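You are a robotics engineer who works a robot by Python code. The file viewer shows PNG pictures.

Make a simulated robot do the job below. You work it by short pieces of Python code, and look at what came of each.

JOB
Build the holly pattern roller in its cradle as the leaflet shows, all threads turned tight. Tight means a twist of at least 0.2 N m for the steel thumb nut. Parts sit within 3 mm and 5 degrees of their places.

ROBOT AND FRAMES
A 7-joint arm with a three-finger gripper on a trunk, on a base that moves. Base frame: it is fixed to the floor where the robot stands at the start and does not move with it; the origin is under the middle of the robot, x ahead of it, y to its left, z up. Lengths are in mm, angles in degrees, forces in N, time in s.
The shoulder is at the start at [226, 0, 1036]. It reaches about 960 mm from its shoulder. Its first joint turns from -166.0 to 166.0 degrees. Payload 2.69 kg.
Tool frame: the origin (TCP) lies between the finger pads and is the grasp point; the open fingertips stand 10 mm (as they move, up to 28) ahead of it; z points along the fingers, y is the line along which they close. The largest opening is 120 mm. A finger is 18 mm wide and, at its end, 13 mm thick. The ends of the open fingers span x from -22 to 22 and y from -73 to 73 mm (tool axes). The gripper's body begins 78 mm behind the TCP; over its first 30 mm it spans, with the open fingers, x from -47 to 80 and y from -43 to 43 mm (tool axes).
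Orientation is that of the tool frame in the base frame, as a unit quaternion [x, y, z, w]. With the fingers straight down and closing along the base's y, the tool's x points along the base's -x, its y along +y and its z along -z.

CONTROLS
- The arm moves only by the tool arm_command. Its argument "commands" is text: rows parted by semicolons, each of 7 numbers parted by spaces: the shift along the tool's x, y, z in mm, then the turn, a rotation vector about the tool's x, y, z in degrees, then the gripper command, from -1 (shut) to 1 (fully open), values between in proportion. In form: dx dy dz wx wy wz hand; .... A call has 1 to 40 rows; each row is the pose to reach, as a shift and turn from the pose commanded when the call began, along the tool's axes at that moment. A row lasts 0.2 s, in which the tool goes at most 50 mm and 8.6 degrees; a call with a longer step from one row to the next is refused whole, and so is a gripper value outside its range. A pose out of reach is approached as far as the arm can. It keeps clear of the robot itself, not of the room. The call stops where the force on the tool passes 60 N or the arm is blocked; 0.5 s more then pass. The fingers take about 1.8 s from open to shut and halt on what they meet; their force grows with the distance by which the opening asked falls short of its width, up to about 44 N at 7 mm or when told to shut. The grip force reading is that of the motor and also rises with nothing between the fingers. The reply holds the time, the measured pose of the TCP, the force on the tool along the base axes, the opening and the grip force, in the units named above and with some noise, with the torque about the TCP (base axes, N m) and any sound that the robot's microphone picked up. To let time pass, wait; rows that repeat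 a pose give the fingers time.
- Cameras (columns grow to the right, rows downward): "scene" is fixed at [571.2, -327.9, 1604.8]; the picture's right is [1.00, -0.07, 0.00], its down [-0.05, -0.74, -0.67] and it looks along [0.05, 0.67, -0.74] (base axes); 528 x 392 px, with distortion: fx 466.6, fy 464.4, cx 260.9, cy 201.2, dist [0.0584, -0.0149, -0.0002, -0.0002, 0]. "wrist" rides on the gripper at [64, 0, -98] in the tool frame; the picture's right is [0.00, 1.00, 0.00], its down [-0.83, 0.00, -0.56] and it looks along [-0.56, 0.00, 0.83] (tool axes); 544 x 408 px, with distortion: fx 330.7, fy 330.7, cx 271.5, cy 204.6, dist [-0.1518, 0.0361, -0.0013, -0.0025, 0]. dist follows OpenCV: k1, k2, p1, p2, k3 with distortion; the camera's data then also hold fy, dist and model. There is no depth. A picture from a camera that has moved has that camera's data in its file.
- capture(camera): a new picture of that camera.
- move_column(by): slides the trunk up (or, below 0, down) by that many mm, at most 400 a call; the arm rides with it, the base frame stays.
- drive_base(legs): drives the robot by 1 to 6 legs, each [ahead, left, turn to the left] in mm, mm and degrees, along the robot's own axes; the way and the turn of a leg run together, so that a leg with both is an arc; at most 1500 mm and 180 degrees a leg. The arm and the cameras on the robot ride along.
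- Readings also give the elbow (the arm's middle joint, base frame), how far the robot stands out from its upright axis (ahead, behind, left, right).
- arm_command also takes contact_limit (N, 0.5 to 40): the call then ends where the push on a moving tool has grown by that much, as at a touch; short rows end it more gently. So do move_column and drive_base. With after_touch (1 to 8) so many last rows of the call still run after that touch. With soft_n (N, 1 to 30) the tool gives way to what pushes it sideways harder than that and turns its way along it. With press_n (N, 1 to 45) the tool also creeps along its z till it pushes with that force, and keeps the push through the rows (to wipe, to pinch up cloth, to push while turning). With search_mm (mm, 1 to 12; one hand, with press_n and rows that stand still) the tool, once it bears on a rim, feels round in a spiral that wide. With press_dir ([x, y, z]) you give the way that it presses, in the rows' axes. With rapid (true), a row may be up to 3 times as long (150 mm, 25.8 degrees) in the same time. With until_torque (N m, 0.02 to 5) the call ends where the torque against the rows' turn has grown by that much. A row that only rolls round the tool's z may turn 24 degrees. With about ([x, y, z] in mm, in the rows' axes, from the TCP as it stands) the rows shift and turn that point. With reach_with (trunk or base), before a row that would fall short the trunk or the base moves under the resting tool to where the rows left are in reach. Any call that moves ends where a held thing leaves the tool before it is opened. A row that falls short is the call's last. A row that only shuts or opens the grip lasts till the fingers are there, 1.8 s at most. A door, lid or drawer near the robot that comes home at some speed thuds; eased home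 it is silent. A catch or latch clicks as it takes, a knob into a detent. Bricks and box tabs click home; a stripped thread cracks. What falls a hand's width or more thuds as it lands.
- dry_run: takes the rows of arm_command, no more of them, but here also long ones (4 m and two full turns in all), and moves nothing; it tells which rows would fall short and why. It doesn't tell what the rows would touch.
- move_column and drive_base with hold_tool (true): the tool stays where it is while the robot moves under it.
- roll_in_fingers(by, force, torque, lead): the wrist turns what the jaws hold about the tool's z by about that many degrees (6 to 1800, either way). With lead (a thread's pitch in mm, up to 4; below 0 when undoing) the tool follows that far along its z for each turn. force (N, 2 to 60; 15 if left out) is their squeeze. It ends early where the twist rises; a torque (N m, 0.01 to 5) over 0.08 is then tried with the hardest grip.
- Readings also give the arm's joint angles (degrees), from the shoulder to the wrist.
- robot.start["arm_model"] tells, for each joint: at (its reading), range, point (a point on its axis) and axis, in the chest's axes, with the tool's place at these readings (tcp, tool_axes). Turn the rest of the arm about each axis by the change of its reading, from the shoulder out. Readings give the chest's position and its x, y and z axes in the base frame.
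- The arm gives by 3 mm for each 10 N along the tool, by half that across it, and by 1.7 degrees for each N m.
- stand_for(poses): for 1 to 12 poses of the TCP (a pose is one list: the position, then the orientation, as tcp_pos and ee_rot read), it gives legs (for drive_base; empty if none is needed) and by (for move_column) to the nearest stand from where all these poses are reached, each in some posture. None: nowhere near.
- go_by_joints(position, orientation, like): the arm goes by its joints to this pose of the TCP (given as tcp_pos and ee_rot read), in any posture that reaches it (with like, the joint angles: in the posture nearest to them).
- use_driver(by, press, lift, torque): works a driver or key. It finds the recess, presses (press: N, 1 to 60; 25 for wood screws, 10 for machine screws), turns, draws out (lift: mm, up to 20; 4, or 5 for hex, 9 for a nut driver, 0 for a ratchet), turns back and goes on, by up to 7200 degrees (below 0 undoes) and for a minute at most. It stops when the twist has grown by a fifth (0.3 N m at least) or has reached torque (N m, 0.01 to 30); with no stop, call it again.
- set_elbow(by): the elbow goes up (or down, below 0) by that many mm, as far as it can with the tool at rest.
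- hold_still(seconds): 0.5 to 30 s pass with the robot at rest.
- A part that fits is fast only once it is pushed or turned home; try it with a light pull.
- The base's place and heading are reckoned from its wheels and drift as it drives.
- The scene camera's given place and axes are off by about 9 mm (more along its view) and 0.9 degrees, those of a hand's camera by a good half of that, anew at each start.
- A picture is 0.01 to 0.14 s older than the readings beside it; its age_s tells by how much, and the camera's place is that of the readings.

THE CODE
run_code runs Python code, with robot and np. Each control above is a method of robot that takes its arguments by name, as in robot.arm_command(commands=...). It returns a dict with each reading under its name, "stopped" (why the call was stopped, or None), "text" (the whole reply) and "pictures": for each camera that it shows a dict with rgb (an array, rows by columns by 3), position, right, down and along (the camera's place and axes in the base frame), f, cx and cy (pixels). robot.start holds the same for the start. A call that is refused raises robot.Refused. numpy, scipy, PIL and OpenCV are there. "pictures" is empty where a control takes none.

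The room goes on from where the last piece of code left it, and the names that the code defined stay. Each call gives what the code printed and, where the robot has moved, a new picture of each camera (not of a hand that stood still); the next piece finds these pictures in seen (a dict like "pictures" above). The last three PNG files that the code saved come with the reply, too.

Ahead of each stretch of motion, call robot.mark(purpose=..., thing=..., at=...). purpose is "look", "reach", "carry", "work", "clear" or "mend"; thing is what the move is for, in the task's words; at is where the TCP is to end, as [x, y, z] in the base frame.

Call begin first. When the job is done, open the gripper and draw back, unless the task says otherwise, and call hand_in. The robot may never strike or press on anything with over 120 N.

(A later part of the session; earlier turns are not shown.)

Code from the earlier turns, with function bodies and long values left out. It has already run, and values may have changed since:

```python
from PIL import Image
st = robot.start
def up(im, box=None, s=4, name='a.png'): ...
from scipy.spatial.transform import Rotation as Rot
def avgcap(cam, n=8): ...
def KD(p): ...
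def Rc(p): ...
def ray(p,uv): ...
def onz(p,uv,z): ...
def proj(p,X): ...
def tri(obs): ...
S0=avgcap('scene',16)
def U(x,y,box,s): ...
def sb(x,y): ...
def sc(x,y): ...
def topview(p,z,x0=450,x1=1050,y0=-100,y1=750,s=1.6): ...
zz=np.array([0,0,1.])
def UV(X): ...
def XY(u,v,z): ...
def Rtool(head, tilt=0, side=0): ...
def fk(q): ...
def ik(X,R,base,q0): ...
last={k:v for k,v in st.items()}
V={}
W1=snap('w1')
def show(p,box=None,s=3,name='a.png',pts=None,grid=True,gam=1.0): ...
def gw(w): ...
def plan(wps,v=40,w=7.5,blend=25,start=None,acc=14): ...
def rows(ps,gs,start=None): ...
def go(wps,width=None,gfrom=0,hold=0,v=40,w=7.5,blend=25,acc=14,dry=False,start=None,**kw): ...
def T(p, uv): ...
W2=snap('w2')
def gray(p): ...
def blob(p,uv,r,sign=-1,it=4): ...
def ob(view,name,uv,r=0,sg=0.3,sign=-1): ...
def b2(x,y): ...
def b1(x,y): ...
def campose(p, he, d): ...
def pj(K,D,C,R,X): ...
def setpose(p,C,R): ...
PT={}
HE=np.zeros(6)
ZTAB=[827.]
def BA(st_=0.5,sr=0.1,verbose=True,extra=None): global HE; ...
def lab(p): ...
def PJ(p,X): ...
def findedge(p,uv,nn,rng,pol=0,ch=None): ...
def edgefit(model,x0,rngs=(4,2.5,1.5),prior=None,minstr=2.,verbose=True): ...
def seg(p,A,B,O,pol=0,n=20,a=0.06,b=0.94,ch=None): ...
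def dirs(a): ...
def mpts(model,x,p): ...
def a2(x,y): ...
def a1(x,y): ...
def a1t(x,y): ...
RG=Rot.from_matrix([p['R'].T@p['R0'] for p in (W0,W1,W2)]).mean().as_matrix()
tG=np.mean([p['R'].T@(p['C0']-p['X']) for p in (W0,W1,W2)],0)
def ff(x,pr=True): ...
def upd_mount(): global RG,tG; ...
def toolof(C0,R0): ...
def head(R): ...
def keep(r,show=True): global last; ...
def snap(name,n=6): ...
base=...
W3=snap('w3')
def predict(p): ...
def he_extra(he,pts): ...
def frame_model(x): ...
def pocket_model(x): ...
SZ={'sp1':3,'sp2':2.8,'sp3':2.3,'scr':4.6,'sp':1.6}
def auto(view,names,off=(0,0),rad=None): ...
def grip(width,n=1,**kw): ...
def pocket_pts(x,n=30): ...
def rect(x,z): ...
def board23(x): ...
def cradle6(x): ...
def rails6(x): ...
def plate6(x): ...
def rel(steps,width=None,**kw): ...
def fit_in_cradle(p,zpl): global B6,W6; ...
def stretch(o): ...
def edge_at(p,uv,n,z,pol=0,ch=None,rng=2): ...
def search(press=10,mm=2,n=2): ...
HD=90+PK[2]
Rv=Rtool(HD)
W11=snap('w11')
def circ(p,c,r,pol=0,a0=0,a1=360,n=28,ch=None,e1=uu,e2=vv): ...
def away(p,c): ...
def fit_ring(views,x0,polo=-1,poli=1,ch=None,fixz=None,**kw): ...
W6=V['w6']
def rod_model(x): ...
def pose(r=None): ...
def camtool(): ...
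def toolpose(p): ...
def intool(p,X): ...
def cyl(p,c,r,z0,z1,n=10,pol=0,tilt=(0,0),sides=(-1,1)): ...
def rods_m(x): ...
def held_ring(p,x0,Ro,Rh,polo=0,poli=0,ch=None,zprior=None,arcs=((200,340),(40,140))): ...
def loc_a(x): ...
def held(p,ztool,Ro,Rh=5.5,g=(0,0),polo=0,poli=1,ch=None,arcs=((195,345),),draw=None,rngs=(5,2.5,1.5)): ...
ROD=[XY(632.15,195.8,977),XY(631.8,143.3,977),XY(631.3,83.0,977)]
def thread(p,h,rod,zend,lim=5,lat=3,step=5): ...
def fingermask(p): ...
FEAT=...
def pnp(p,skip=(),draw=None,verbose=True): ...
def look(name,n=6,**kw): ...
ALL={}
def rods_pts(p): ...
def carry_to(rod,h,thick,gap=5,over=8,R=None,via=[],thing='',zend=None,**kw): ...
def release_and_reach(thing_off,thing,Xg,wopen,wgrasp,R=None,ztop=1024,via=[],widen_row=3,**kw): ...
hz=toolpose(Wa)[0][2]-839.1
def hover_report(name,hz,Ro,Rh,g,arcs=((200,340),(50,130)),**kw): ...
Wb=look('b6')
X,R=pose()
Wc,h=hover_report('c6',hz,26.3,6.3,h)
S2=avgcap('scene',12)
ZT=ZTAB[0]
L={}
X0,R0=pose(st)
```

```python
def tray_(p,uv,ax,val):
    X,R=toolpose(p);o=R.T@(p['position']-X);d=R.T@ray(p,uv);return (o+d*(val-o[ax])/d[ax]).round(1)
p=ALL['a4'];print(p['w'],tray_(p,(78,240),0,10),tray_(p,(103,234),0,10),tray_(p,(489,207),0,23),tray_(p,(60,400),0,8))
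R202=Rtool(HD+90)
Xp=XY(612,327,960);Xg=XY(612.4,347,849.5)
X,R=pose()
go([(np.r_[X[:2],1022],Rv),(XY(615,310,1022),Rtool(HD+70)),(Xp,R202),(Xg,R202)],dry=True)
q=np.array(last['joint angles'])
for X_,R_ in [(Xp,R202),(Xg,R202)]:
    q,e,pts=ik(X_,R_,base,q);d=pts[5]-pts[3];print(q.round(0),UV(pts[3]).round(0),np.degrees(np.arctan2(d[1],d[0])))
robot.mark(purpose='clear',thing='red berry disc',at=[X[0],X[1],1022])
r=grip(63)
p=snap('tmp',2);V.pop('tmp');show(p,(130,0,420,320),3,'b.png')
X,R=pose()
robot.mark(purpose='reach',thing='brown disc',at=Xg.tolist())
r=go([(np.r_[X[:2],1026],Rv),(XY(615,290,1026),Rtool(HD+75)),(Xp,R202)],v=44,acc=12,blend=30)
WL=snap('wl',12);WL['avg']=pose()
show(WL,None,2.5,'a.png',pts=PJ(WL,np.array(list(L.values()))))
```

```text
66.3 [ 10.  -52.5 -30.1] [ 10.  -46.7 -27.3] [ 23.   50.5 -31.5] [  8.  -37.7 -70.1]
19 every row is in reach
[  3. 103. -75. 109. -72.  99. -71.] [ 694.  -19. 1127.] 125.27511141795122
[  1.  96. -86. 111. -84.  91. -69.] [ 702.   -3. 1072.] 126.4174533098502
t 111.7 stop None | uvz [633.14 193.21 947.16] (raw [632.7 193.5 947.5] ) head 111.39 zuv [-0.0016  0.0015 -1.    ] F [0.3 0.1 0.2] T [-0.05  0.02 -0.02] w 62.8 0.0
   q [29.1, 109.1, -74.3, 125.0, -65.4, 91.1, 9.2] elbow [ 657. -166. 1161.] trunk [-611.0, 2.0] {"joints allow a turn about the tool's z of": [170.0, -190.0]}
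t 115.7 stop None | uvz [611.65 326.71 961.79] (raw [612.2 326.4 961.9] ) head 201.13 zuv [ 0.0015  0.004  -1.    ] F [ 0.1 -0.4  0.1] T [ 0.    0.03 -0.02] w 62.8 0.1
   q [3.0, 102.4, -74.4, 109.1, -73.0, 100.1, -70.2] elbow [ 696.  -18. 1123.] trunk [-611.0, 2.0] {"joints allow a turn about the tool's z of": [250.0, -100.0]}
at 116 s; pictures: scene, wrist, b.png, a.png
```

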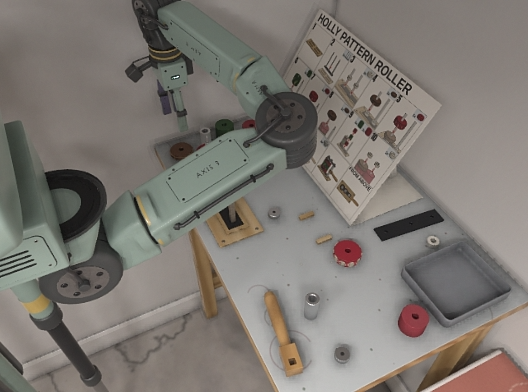

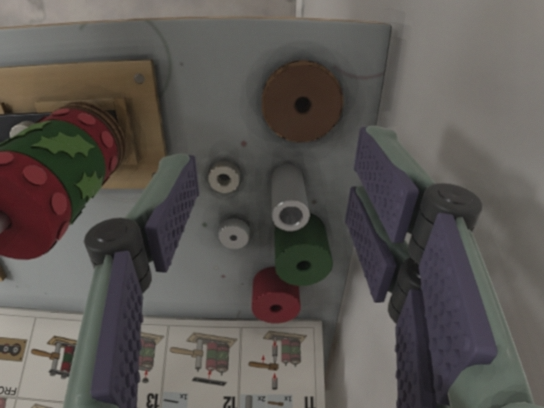

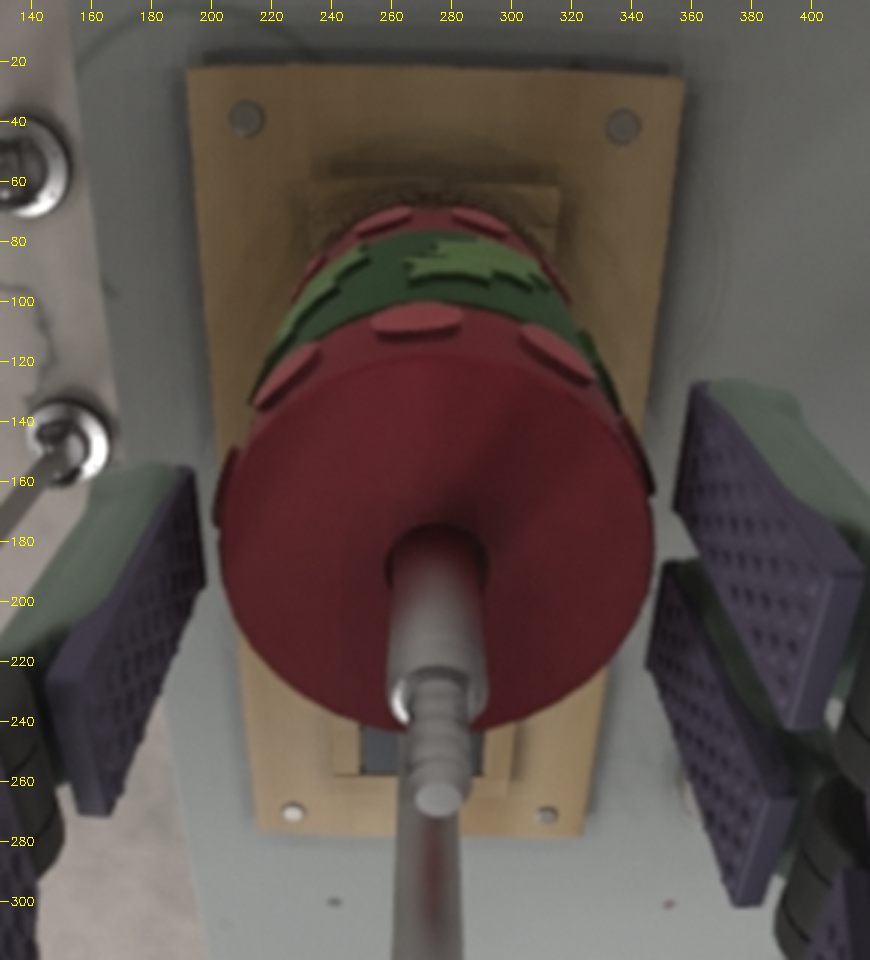

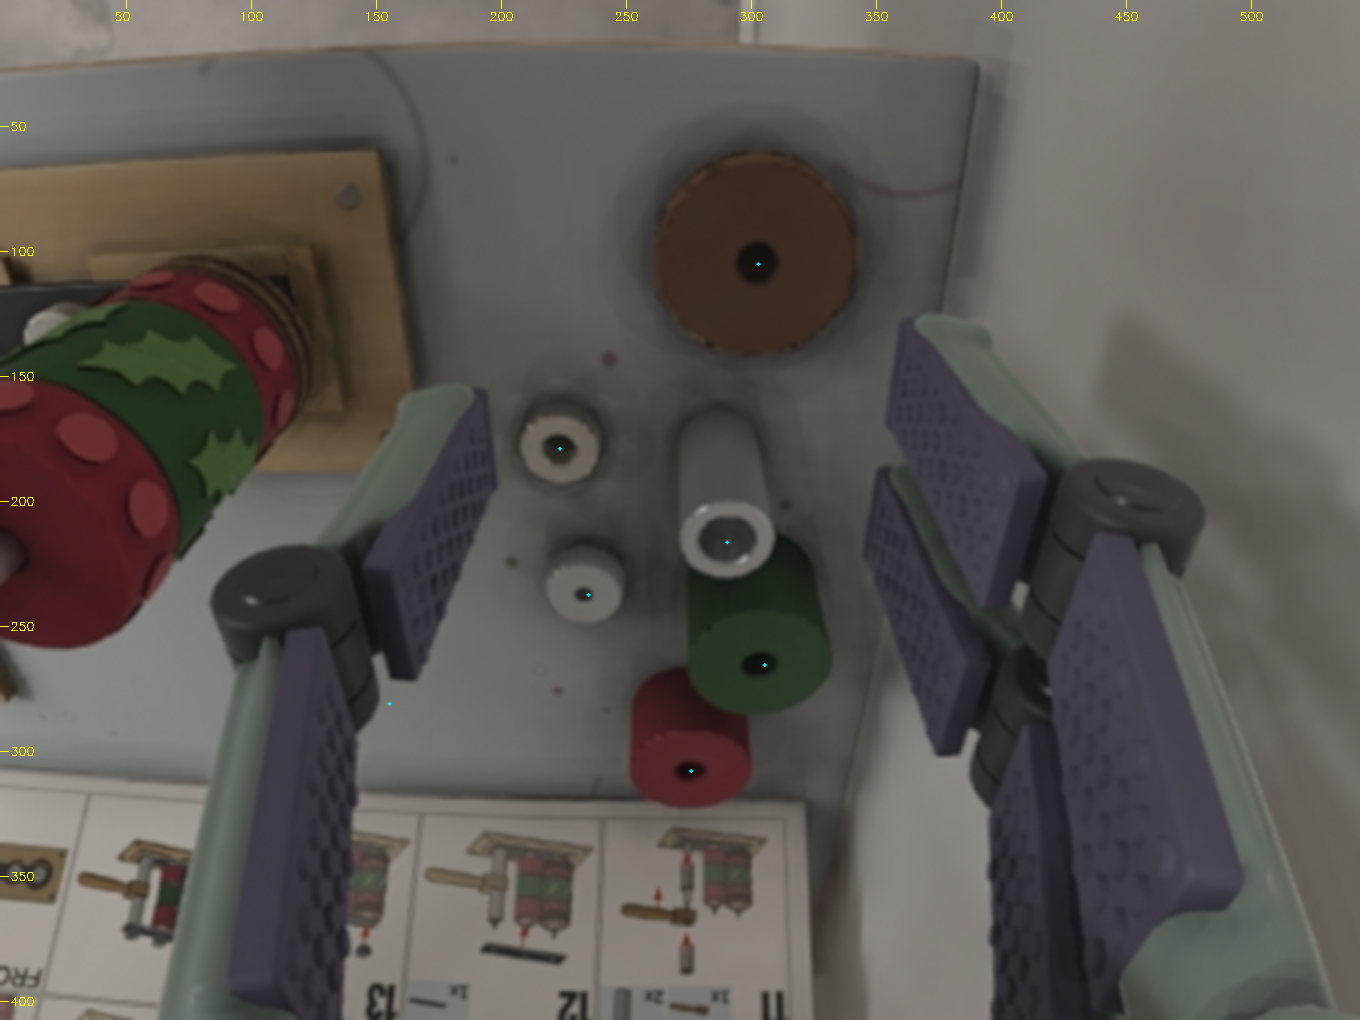

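```python
ob('wl','scr3',(138.5,78),6.5);ob('wl','sp13',(204.2,224),3.2)
ob('wl','sp14',(243.3,143),3.8);ob('s0','sp14',(200.5,159),1.6)
ob('wl','sp15',(314,201.3),3);ob('s0','sp15',(211.5,139),1.4)
ob('wl','sp16',(181,63.5),2.6)
ob('wl','sp17',(222.6,275.8),2.6);ob('w6','sp17',(478,7.5),3.2)
ob('wl','brown1',(302,104.7),10);ob('s0','brown1',(180.6,149),3.6)
ob('wl','greenplain',(303,264.8),8.5);ob('s0','greenplain',(223.6,124),3.3)
ob('wl','redplain1',(275.5,307.5),7.5);ob('s0','redplain1',(250.8,124.8),3.3)
ob('wl','sleeve1',(290.2,214.7),0,.5);ob('s0','sleeve1',(204.4,130.3),0,.4)
ob('wl','nut1',(233,237),4.5);ob('s0','nut1',(231.4,147),0,.4)
ob('wl','white1',(223.2,178.7),0,.6);ob('s0','white1',(212.5,157),0,.4)
for k in ('a1','b1','d1','e1','a2','w5','w7','w8','w9'):
    if k in V: ALL[k]=V.pop(k)
def he_extra(he,pts):
    t=tG+RG@he[:3]
    r=[(t[0]-65.2)/0.9,(t[1]+2.9)/0.4,(t[2]+93.5)/1.5,(he[4]-0.56)/0.15,(he[5]+0.59)/0.1]
    r+=[(pts[n][2]-pts['scr1'][2])/0.1 for n in('scr2','scr3','scr4') if n in pts]
    return np.array(r)
HE_keep=HE.copy();PT_keep={k:v.copy() for k,v in PT.items()}
BA(0.7,0.08,extra=he_extra);print(camtool()[0])
for n in ('scr1','scr3','scr4','sp13','sp3'): print(n,UV(PT[n]-PT_keep[n]).round(2))
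for n in ('brown1','greenplain','redplain1','sleeve1','nut1','white1'): print(n,UV(PT[n]).round(1),round(PT[n][2]-ZTAB[0],1))
print('table edge',UV(onz(WL,[(390.5,27),(377,120),(353,250),(338,318)],ZTAB[0])).round(1).tolist())
show(WL,(280,0,320,25),20,'a.png')
for z_ in (0,60,80,100): print(z_,UV(onz(WL,[(295.3,10),(302,10)],z_)).round(0).tolist())
```

```text
HE [-2.39 -2.65  4.68  0.57  0.44 -0.63] sd [0.32 0.55 0.87 0.07 0.06 0.07 0.99] ZT 819.62 cost 43.6 222
c1 [-0.12  0.19  0.36  0.03  0.01 -0.03] rms 0.25 [('sp9', [-1.2, 0.1])]
s0 [ -4.95  -1.74 -13.99   0.56   0.24  -0.8 ] rms 0.18 [('sleeve2', [0.1, 1.1])]
w0 [-3.32 -3.88  0.14 -0.01 -0.03 -0.34] rms 0.06 []
w1 [ 0.44 -0.31  0.18 -0.03  0.02 -0.01] rms 0.08 []
w10 [ 1.08 -0.39  0.45  0.   -0.08  0.04] rms 0.09 []
w11 [-0.19 -0.53  0.09 -0.05  0.03  0.04] rms 0.09 []
w2 [ 0.88  0.57  0.02 -0.03 -0.01 -0.05] rms 0.21 [('scr3', [1.0, 0.3])]
w3 [-0.62  0.58 -0.39  0.    0.03 -0.01] rms 0.12 []
w4 [-0.5  -0.57 -0.25  0.02 -0.   -0.03] rms 0.18 []
w6 [-0.83  0.19 -0.62 -0.01  0.02  0.06] rms 0.11 []
wl [-0.04  0.37  0.14  0.02  0.    0.  ] rms 0.05 []
[ 63.24091582  -2.81480292 -93.36874057]
scr1 [ 0.24 -0.02  0.39]
scr3 [ 0.28 -0.4   0.39]
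scr4 [ 0.08 -0.37  0.39]
sp13 [-0.04 -0.4   0.31]
sp3 [0.14 0.25 0.31]
brown1 [612.5 347.4 832.5] 12.8
greenplain [731.2 351.7 863.4] 43.8
redplain1 [795.8 330.4 853.3] 33.7
sleeve1 [675.2 338.9 873.4] 53.8
nut1 [724.6 294.  836.2] 16.6
white1 [671.9 288.9 829.1] 9.4
table edge [[561.6, 405.4, 819.6], [626.7, 405.4, 819.6], [753.9, 404.5, 819.6], [856.7, 403.0, 819.6]]
0 [[573.0, 399.0, 0.0], [573.0, 419.0, 0.0]]
60 [[572.0, 395.0, 60.0], [572.0, 413.0, 60.0]]
80 [[572.0, 394.0, 80.0], [571.0, 412.0, 80.0]]
100 [[571.0, 392.0, 100.0], [571.0, 410.0, 100.0]]
at 116 s; pictures: a.png
```

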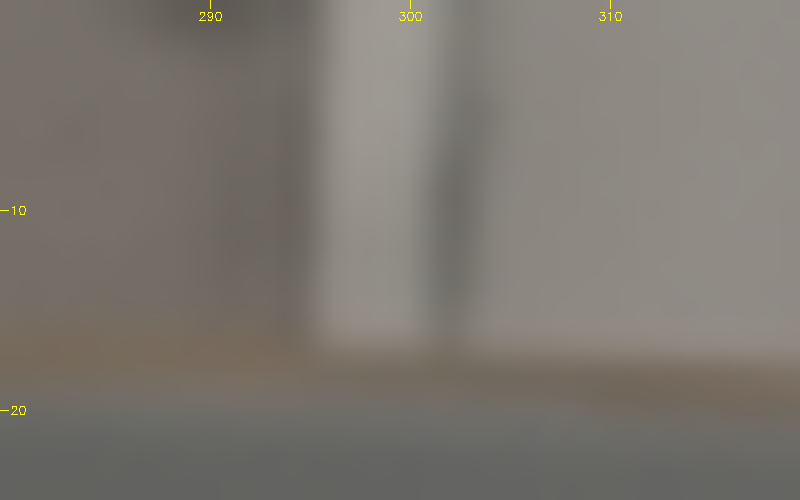

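```python
Wc=V['c1']
xr=edgefit(rods_m,[632.1,631.8,5,0],rngs=(3,2,1.5))
t2,e=tri([(Wc,np.array((271.8,255.4))),(W11,np.array((273.6,174.7)))]);t1=onz(W11,(276.2,51.2),t2[2]);t3=onz(W11,(271,271.2),t2[2]);print(UV(t1),UV(t2),UV(t3))
ROD=[XY(xr[0],UV(t1)[1],t2[2]),XY(xr[1]+.15,UV(t2)[1]+.15,t2[2]),XY(UV(t3)[0]+.2,UV(t3)[1],t2[2])]
FEAT+=['sp14','sp15','sp16','sp17','greenplain','redplain1','nut1'];SZ.update(sp13=2.2,sp14=2.2,sp17=2,nut1=3,nut3=3)
b1,m=fit_ring([WL],[*UV(PT['brown1'])[:2],833,26.3,6],fixz=833,ch=(1,0,-1),rngs=(3,2,1.5))
Xg=XY(612.5,347.4,849.3)
r=go([(Xg+zz*45,R202),(Xg,R202)],v=34,acc=11,blend=24,start=toolpose(WL))
Wa=look('a7');hz=toolpose(Wa)[0][2]-833
h0=held(Wa,hz,26.3,6.2,(0,0),arcs=((200,340),(50,130)),draw='a.png')
```

```text
fit [632.39 631.99   5.11  -0.  ] sd [0.06 0.05 0.03 0.  ] med|r| 0.16 n 85 / 88
[632.24884389 195.65943103 977.21844539] [631.94635879 142.9396971  977.21844539] [631.34179786  82.39208936 977.21844539]
fit [612.26 347.18 833.    27.46   5.62] sd [0.09 0.07 0.02 0.09 0.07] med|r| 0.22 n 57 / 56
t 117.4 stop None | uvz [613.34 347.17 849.25] (raw [614.  347.2 848.8] ) head 201.22 zuv [ 0.0004  0.0001 -1.    ] F [ 0.2 -0.2  0.7] T [ 0.01 -0.02 -0.02] w 62.8 0.1
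   q [0.8, 95.1, -86.2, 110.8, -83.9, 91.7, -69.1] elbow [ 705.   -2. 1067.] trunk [-611.0, 2.0] {"joints allow a turn about the tool's z of": [250.0, -100.0]}
pnp [-1.26  0.07 -0.49] [ 0.01  0.03 -0.03] sp13:0.7 sp14:0.8 sp15:0.2 sp16:0.3 sp17:0.3 nut1:0.5
fit [ 0.07 -0.11 26.84  5.37] sd [0.02 0.03 0.03 0.03] med|r| 0.16 n 88 / 96
at 117 s; pictures: scene, wrist, a.png
```

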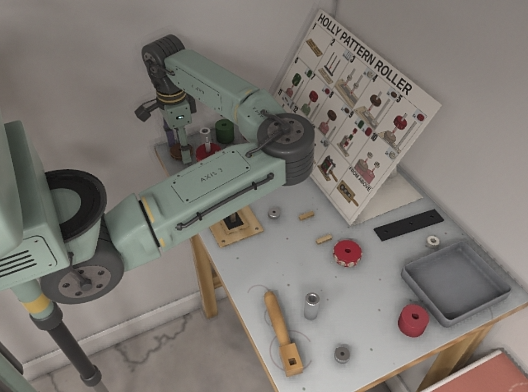

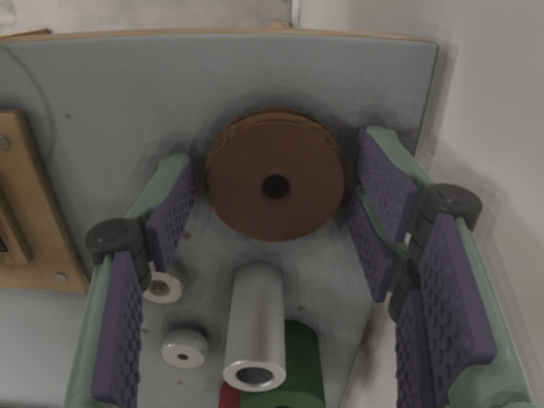

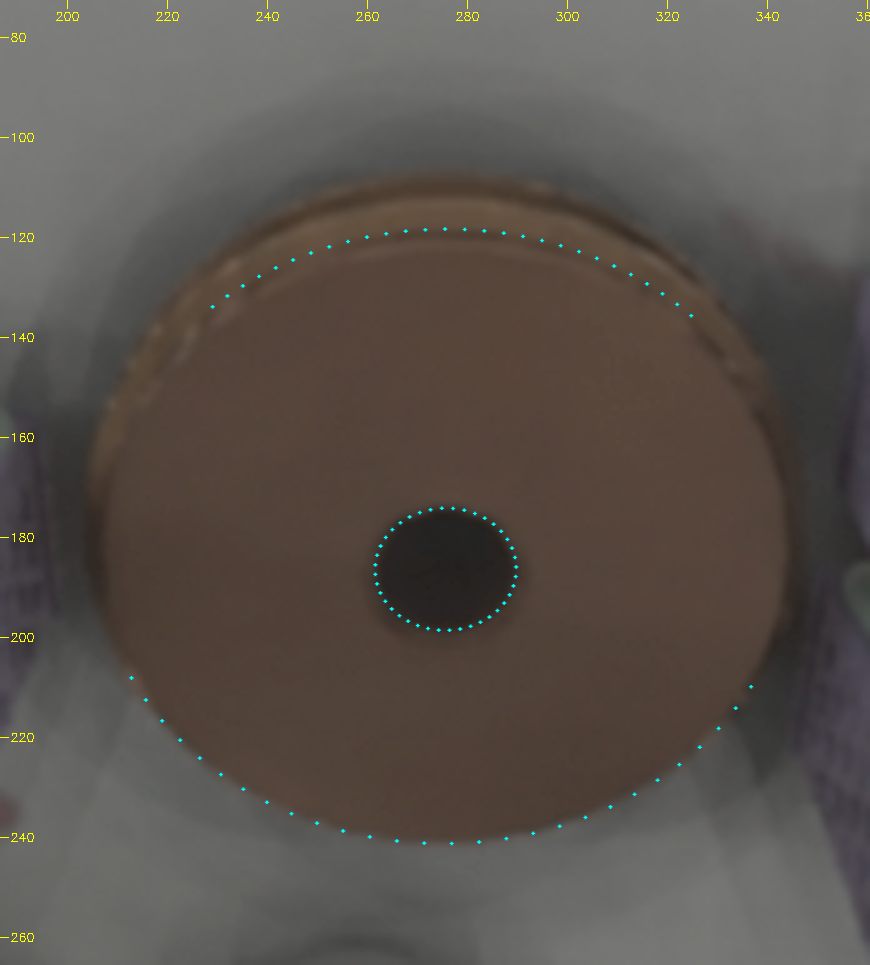

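```python
r=grip(50)
Wb=look('b7');h=held(Wb,hz,26.3,6.3,(-.4,-.3),arcs=((200,340),))
X,R=pose()
r=carry_to(ROD[0],h,13.4,thing='brown disc',zend=967,over=10,blend=28,via=[(np.r_[X[:2],900],R202),(XY(612,327,970),R202),(XY(616,285,1022),Rtool(HD+72))])
Wc,h=hover_report('c7',hz,26.3,6.3,h)
```

```text
t 118.4 stop None | uvz [613.33 347.13 849.43] (raw [613.9 347.1 849. ] ) head 201.22 zuv [ 0.0003  0.0001 -1.    ] F [ 0.2  0.  -0.2] T [-0.    0.04 -0.03] w 55.3 25.2
   q [0.8, 95.1, -86.2, 110.8, -83.9, 91.7, -69.1] elbow [ 705.   -2. 1067.] trunk [-611.0, 2.0] {"joints allow a turn about the tool's z of": [250.0, -100.0]}
pnp [-1.26  0.17 -0.5 ] [ 0.    0.05 -0.02] sp15:0.0 sp16:0.2 sp17:0.3 nut1:0.4
fit [ 0.12 -0.26 26.79  5.38] sd [0.04 0.04 0.06 0.03] med|r| 0.20 n 67 / 68
t 122.4 stop None | uvz [ 632.99  196.04 1011.38] (raw [ 633.7  196.  1011.5] ) head 111.36 zuv [-0.0034 -0.0013 -1.    ] F [ 0.3  0.2 -0.2] T [-0.03  0.06  0.02] w 55.3 24.9
   q [28.8, 113.2, -67.7, 119.3, -58.7, 96.4, 7.4] elbow [ 645. -165. 1186.] trunk [-611.0, 2.0] {"joints allow a turn about the tool's z of": [170.0, -190.0]}
pnp [ 0.46 -0.39 -0.05] [ 0.02 -0.01 -0.02] scr1:1.3 scr3:0.4 scr4:0.2 sp2:0.2 sp3:0.2 sp4:0.1 sp5:0.1 sp6:0.0 sp7:0.1 sp10:0.2 nut3:0.9
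fit [-0.58 -0.19 26.06  6.38] sd [0.03 0.03 0.03 0.03] med|r| 0.14 n 83 / 96
hole at [633.2  195.09 995.59]
at 122 s; pictures: scene, wrist, b.png, a.png
```

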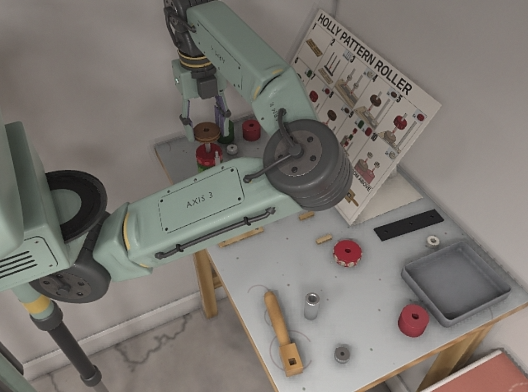

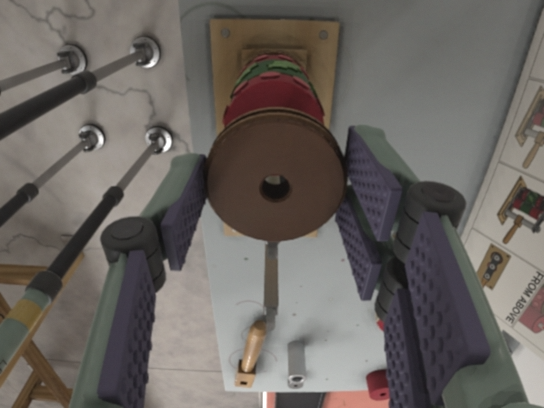

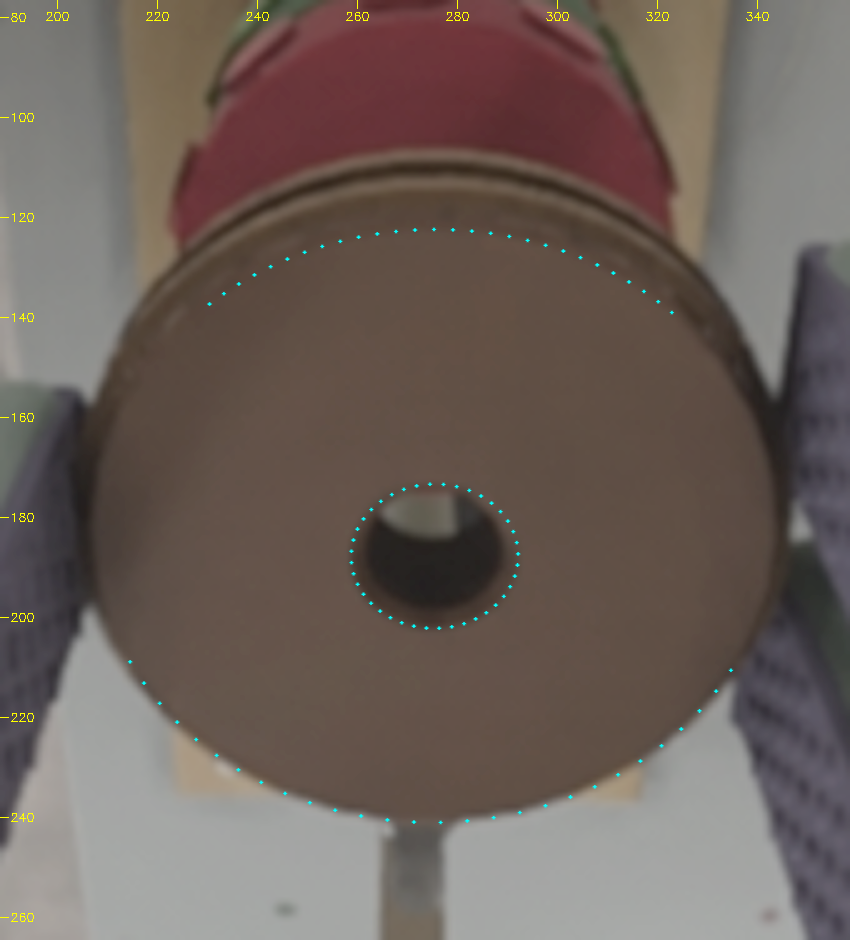

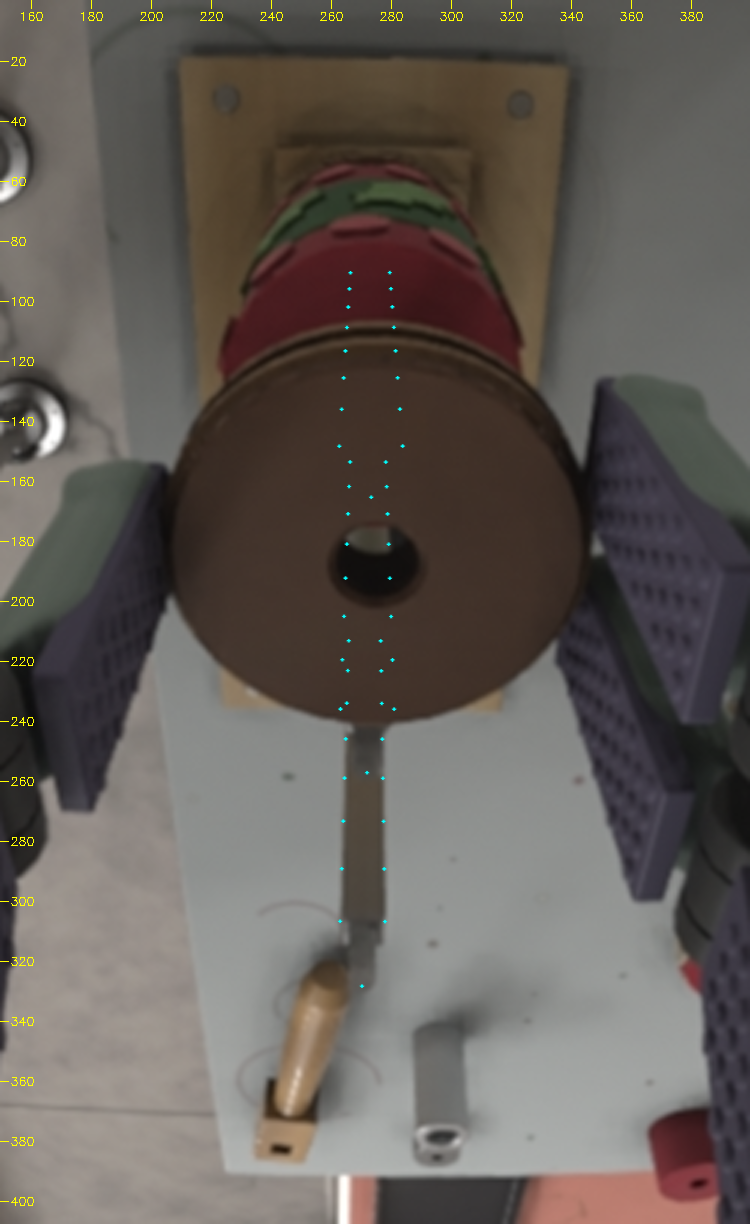

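```python
r=thread(Wc,h,ROD[0],962)
r2,m=fit_ring([W1,W2,ALL['a6']],[*UV(PT['redplain2']),23,5.4],polo=-1,ch=(1,-.5,-.5),poli=1,rngs=(3,2,1.5))
def tray_pts(p,u,z): return PJ(p,np.array([XY(u,v,z) for v in np.arange(-300,-185,10)]))
o1=show(W1,(140,235,260,345),5,None,pts=np.r_[tray_pts(W1,865,850)],gam=.7)
o2=show(W3,(0,320,120,408),5,None,pts=np.r_[tray_pts(W3,865,850)],gam=.7)
Image.fromarray(np.vstack([o1,o2])).save('a.png')
show(ALL['a6'],(260,100,544,408),3.5,'b.png',pts=np.r_[tray_pts(ALL['a6'],865,850),mpts(m,r2,ALL['a6'])],gam=.7)
```

```text
corr [-0.81  0.57] dz -49.3
t 125.4 stop stopped in row 12: the force on the tool changed by as much as was asked; the commanded pose now lies on the row's line, as far along as the tool got | uvz [632.47 197.03 968.74] (raw [632.5 197.4 969.2] ) head 111.47 zuv [-0.0023  0.0001 -1.    ] F [1.7 0.4 0.5] T [ 0.04 -0.05 -0.04] w 55.3 25.1
   q [28.7, 110.7, -72.3, 123.2, -63.0, 92.5, 8.6] elbow [ 652. -161. 1172.] trunk [-611.0, 2.0] {"joints allow a turn about the tool's z of": [170.0, -190.0], 'stopped in row 12': "the force on the tool changed by as much as was asked; the commanded pose now lies on the row's line, as far along as the tool got"}
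fit [ 817.32 -276.23  852.99   22.93    5.1 ] sd [0.1  0.15 0.12 0.11 0.06] med|r| 0.22 n 132 / 168
at 125 s; pictures: scene, wrist, a.png, b.png
```

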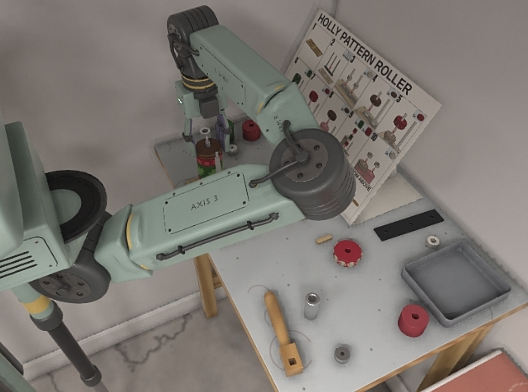

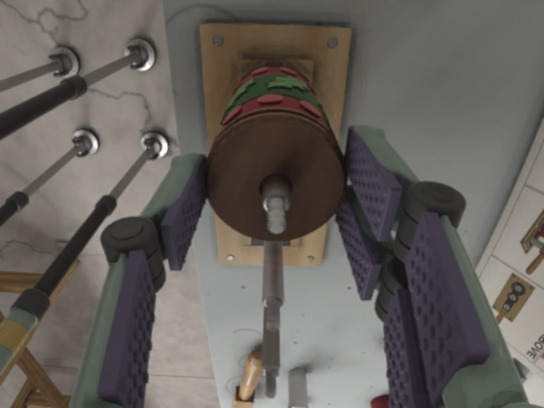

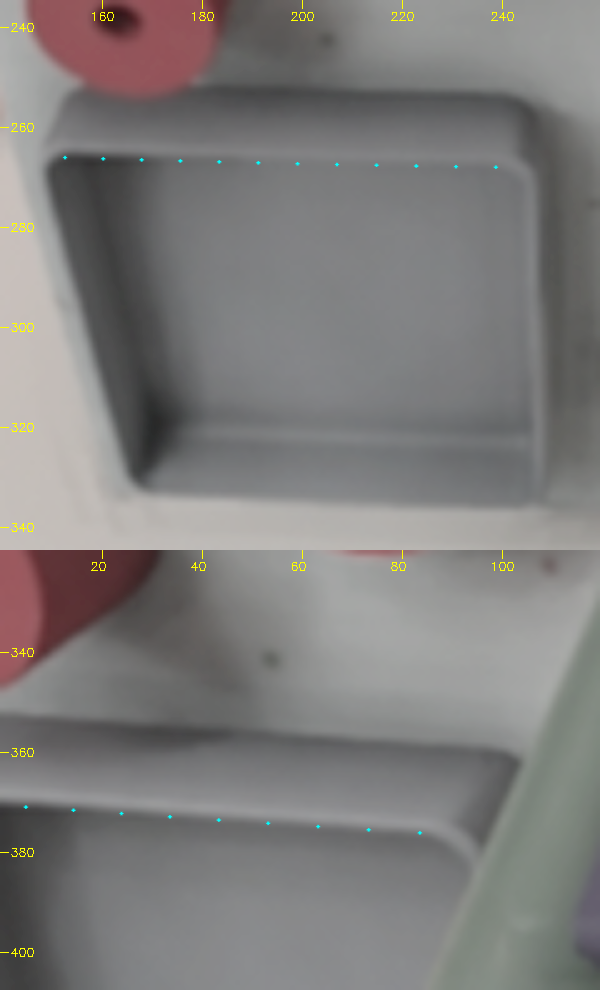

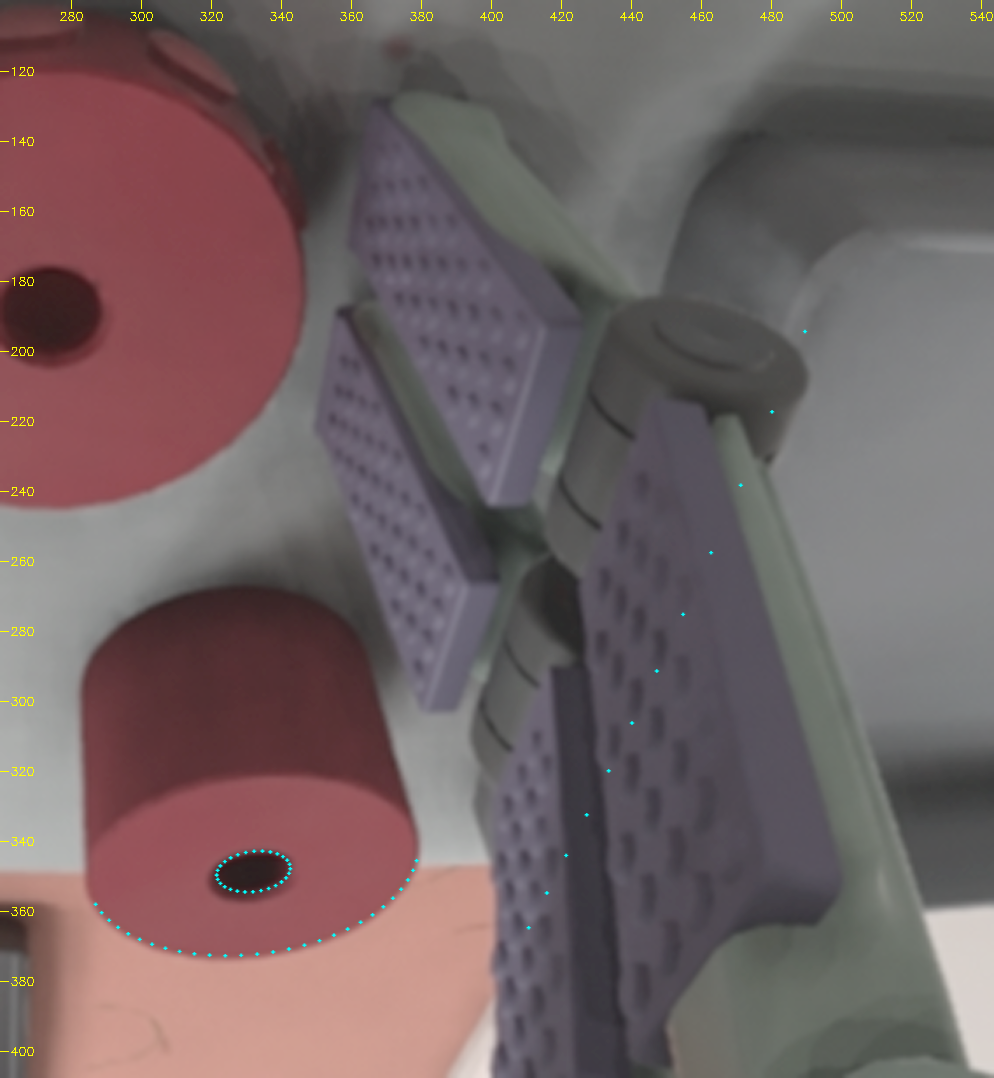

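```python
Xg=XY(817.2,-276.6,870.5)
FEAT.remove('redplain2')
r=release_and_reach('brown disc','plain red roller',Xg,63,53.5,via=[(XY(700,50,1024),Rv),(np.r_[Xg[:2],950],Rv)],blend=36,widen_row=6)
Wa=look('a8');hz=toolpose(Wa)[0][2]-853.2
h0=held(Wa,hz,23,6.2,(0,0),arcs=((200,340),(50,130)),draw='a.png')
```

```text
t 126.0 stop None | uvz [632.47 197.03 968.65] (raw [632.5 197.4 969.1] ) head 111.47 zuv [-0.0023  0.0001 -1.    ] F [0.3 0.3 0.4] T [-0.01 -0.01  0.  ] w 63.0 0.1
   q [28.8, 110.7, -72.3, 123.2, -63.0, 92.5, 8.6] elbow [ 652. -161. 1172.] trunk [-611.0, 2.0] {"joints allow a turn about the tool's z of": [170.0, -190.0]}
t 130.1 stop None | uvz [ 815.95 -278.24  870.3 ] (raw [ 815.8 -277.6  869.9] ) head 111.43 zuv [-0.0008 -0.0054 -1.    ] F [ 0.5  0.1 -0.8] T [ 0.01 -0.02 -0.01] w 52.9 0.0
   q [75.5, 98.4, -87.2, 95.6, -81.7, 92.0, -69.3] elbow [ 465. -366. 1092.] trunk [-611.0, 2.0] {"joints allow a turn about the tool's z of": [240.0, -100.0]}
no features
fit [ 4.38  0.2  26.77  5.25] sd [0.03 0.04 0.07 0.03] med|r| 0.10 n 45 / 96
at 130 s; pictures: scene, wrist, b.png, a.png
```

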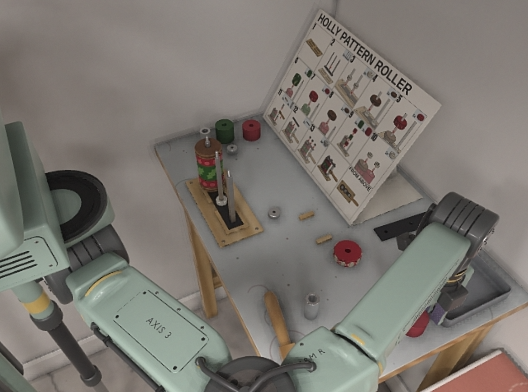

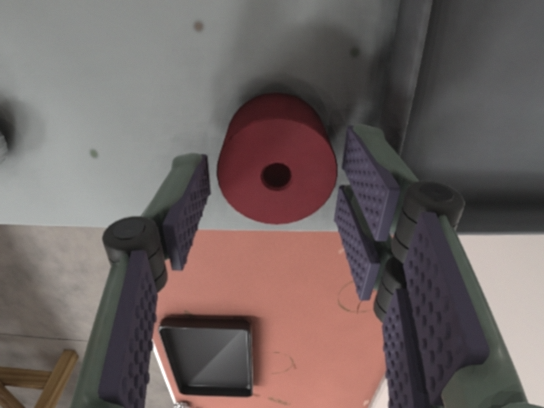

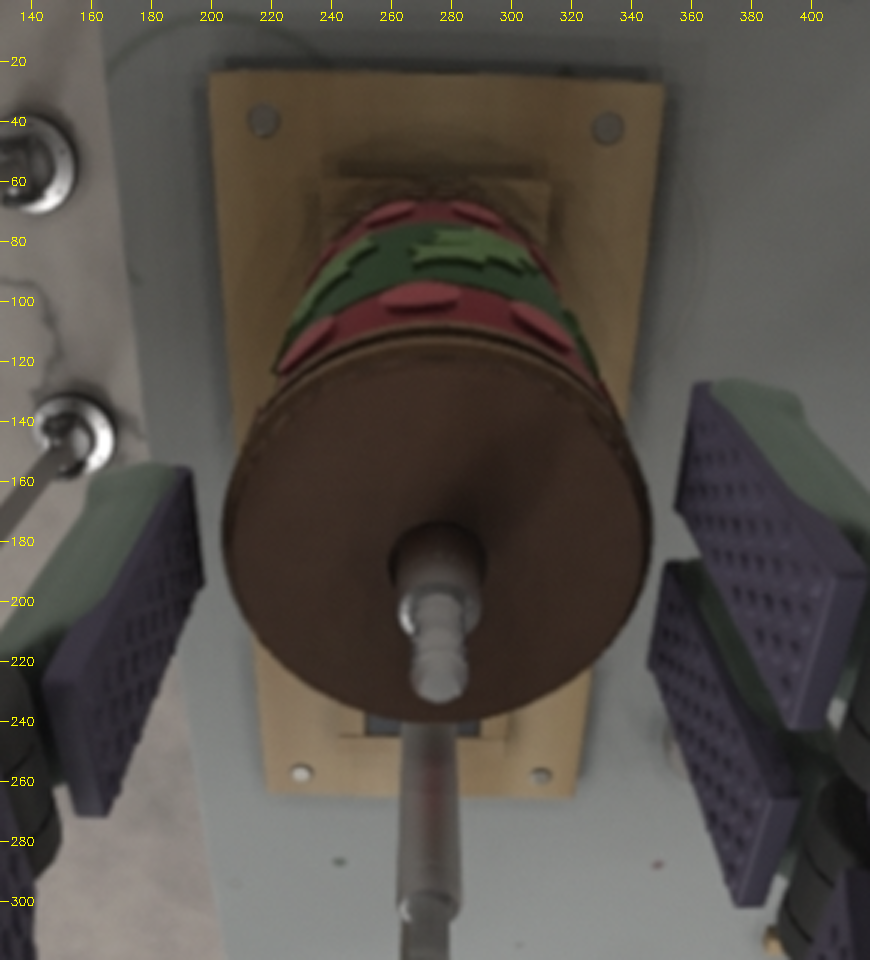

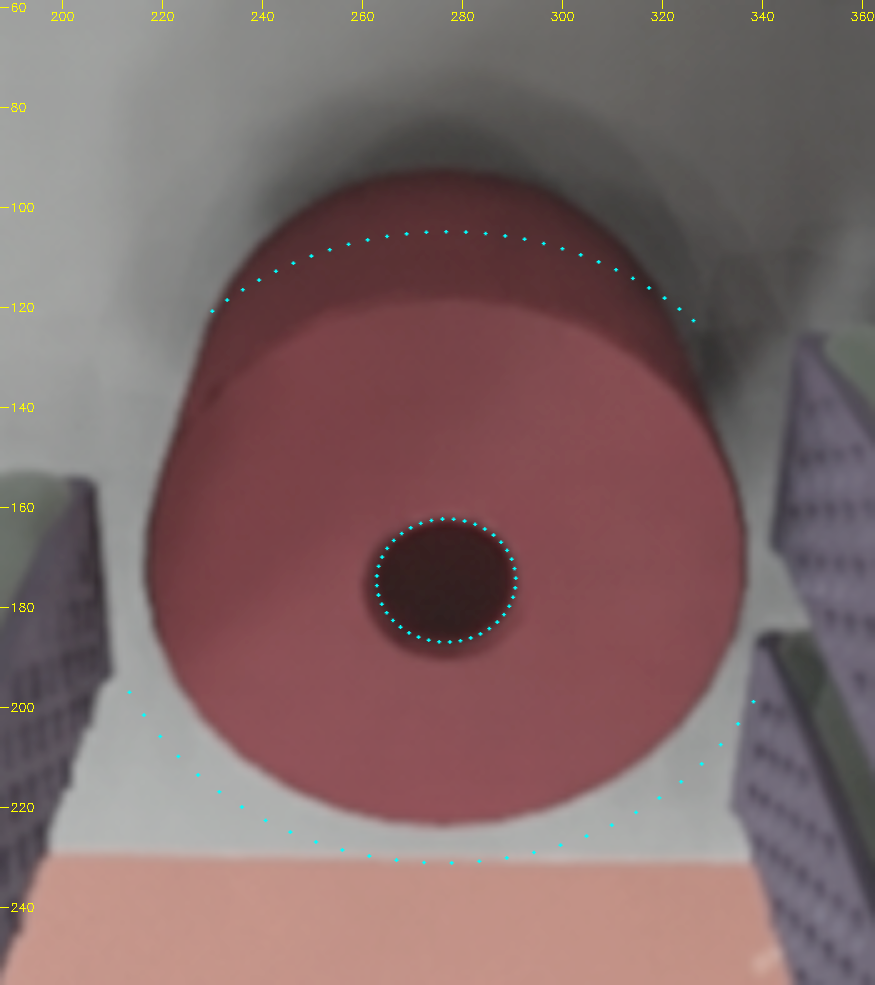

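```python
h0=held(Wa,hz,22.7,6.3,(3.7,0.2),arcs=((200,340),(50,130)),rngs=(3,2,1.5))
print(hz,UV(Wa['position']))
X,R=toolpose(Wa);d=UV(R@np.array([h0[0]-.5,h0[1]+.3,0]))
r=rel([(d[0],d[1],0),(d[0],d[1],0)])
r=grip(40.5)
Wb=look('b8');h=held(Wb,hz,22.7,6.3,(.5,-.3),arcs=((200,340),(50,130)),draw='a.png')
```

```text
fit [ 3.84  0.25 22.51  6.32] sd [0.03 0.04 0.03 0.04] med|r| 0.13 n 83 / 96
17.10017455606794 [ 813.79264081 -214.46965935  963.33539599]
t 130.6 stop None | uvz [ 817.15 -273.84  870.4 ] (raw [ 816.7 -273.2  870.5] ) head 111.48 zuv [ 0.0021 -0.0064 -1.    ] F [ 0.5 -0.3 -0.9] T [ 0.01 -0.02  0.  ] w 52.9 0.0
   q [75.3, 98.4, -87.1, 95.9, -81.7, 92.0, -68.8] elbow [ 469. -367. 1088.] trunk [-611.0, 2.0] {"joints allow a turn about the tool's z of": [240.0, -100.0]}
t 131.8 stop None | uvz [ 816.79 -273.5   870.97] (raw [ 816.7 -273.2  870.6] ) head 110.90 zuv [ 0.0022 -0.0062 -1.    ] F [ 0.1  0.  -0.1] T [-0.02  0.02 -0.01] w 44.9 20.6
   q [75.3, 98.5, -87.1, 95.8, -81.7, 92.0, -68.3] elbow [ 469. -367. 1088.] trunk [-611.0, 2.0] {"joints allow a turn about the tool's z of": [240.0, -100.0]}
no features
fit [ 0.44 -0.21 22.44  6.32] sd [0.03 0.04 0.03 0.04] med|r| 0.12 n 74 / 96
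at 132 s; pictures: scene, wrist, a.png
```

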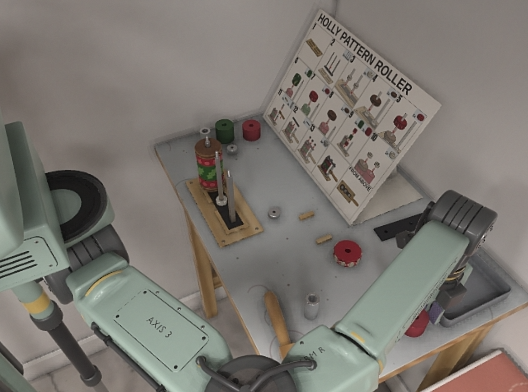

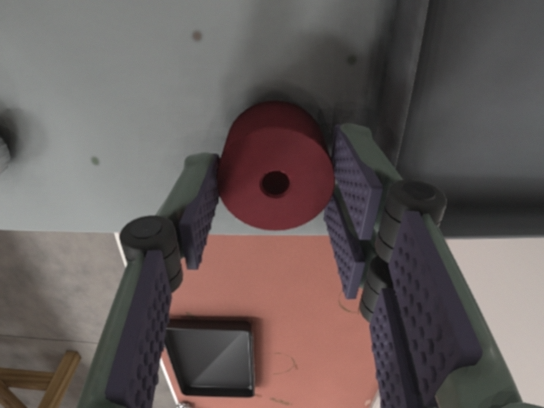

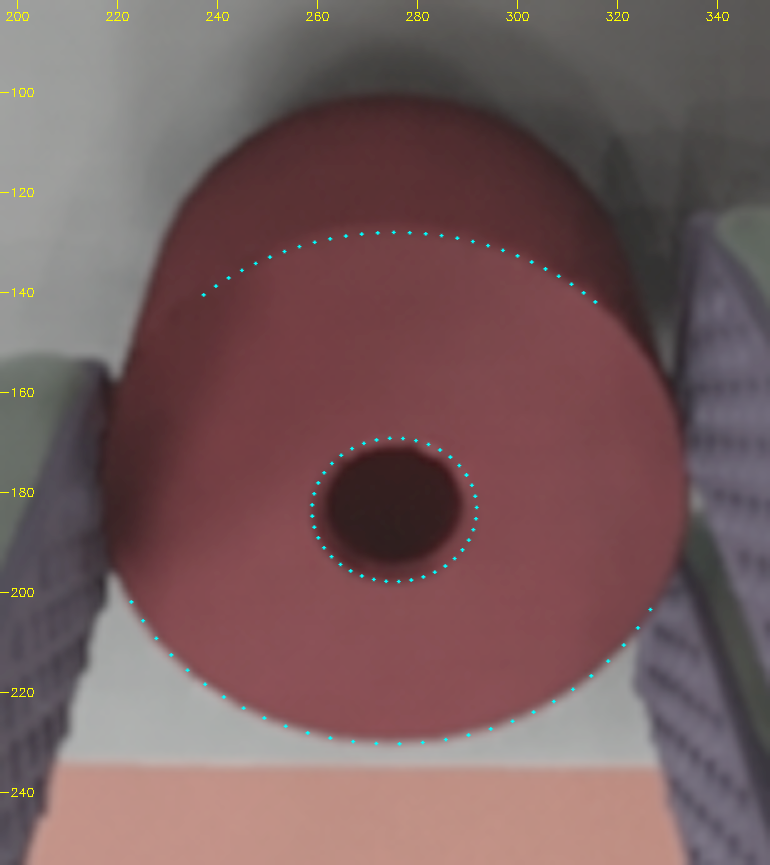

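```python
def keep_tilt(R,hd): return Rot.from_euler('z',hd-head(R),degrees=True).as_matrix()@R
hz=17.8;h=np.array([0.05,-.2,hz])
X,R=pose();Rpick=R.copy()
r=carry_to(ROD[1],h,33.6,R=keep_tilt(R,HD),thing='plain red roller',zend=905,over=9,blend=34,via=[(np.r_[X[:2],930],R),(XY(705,-10,1043),R)])
Wc,h=hover_report('c8',hz,22.6,6.35,h)
X,R=toolpose(Wc);ax=R@Rpick.T@(-zz);print('axis',UV(ax),'bottom',UV(X+R@h+33.6*ax),UV(ROD[1]))
```

```text
t 135.4 stop None | uvz [ 630.46  141.01 1035.44] (raw [ 630.5  141.  1035.4] ) head 111.36 zuv [ 0.0013 -0.0011 -1.    ] F [ 0.   0.  -0.5] T [ 0.01 -0.    0.01] w 44.6 20.3
   q [39.4, 114.1, -61.5, 122.4, -54.4, 98.6, 2.3] elbow [ 613. -214. 1196.] trunk [-611.0, 2.0] {"joints allow a turn about the tool's z of": [170.0, -180.0]}
pnp [ 0.62 -0.55 -0.09] [ 0.02 -0.04  0.02] sp2:0.1 sp3:0.1 sp4:0.2 sp6:0.1 sp7:0.2 sp9:0.5 sp11:0.0 sp12:0.2 nut3:0.8
fit [ 0.11 -0.27 22.54  5.57] sd [0.03 0.05 0.03 0.05] med|r| 0.15 n 66 / 96
hole at [ 630.93  140.55 1017.55]
axis [-0.0002398   0.00505159 -0.99998721] bottom [630.9244112  140.72386296 983.95360756] [632.14169464 143.0896971  977.21844539]
at 135 s; pictures: scene, wrist, b.png, a.png
```

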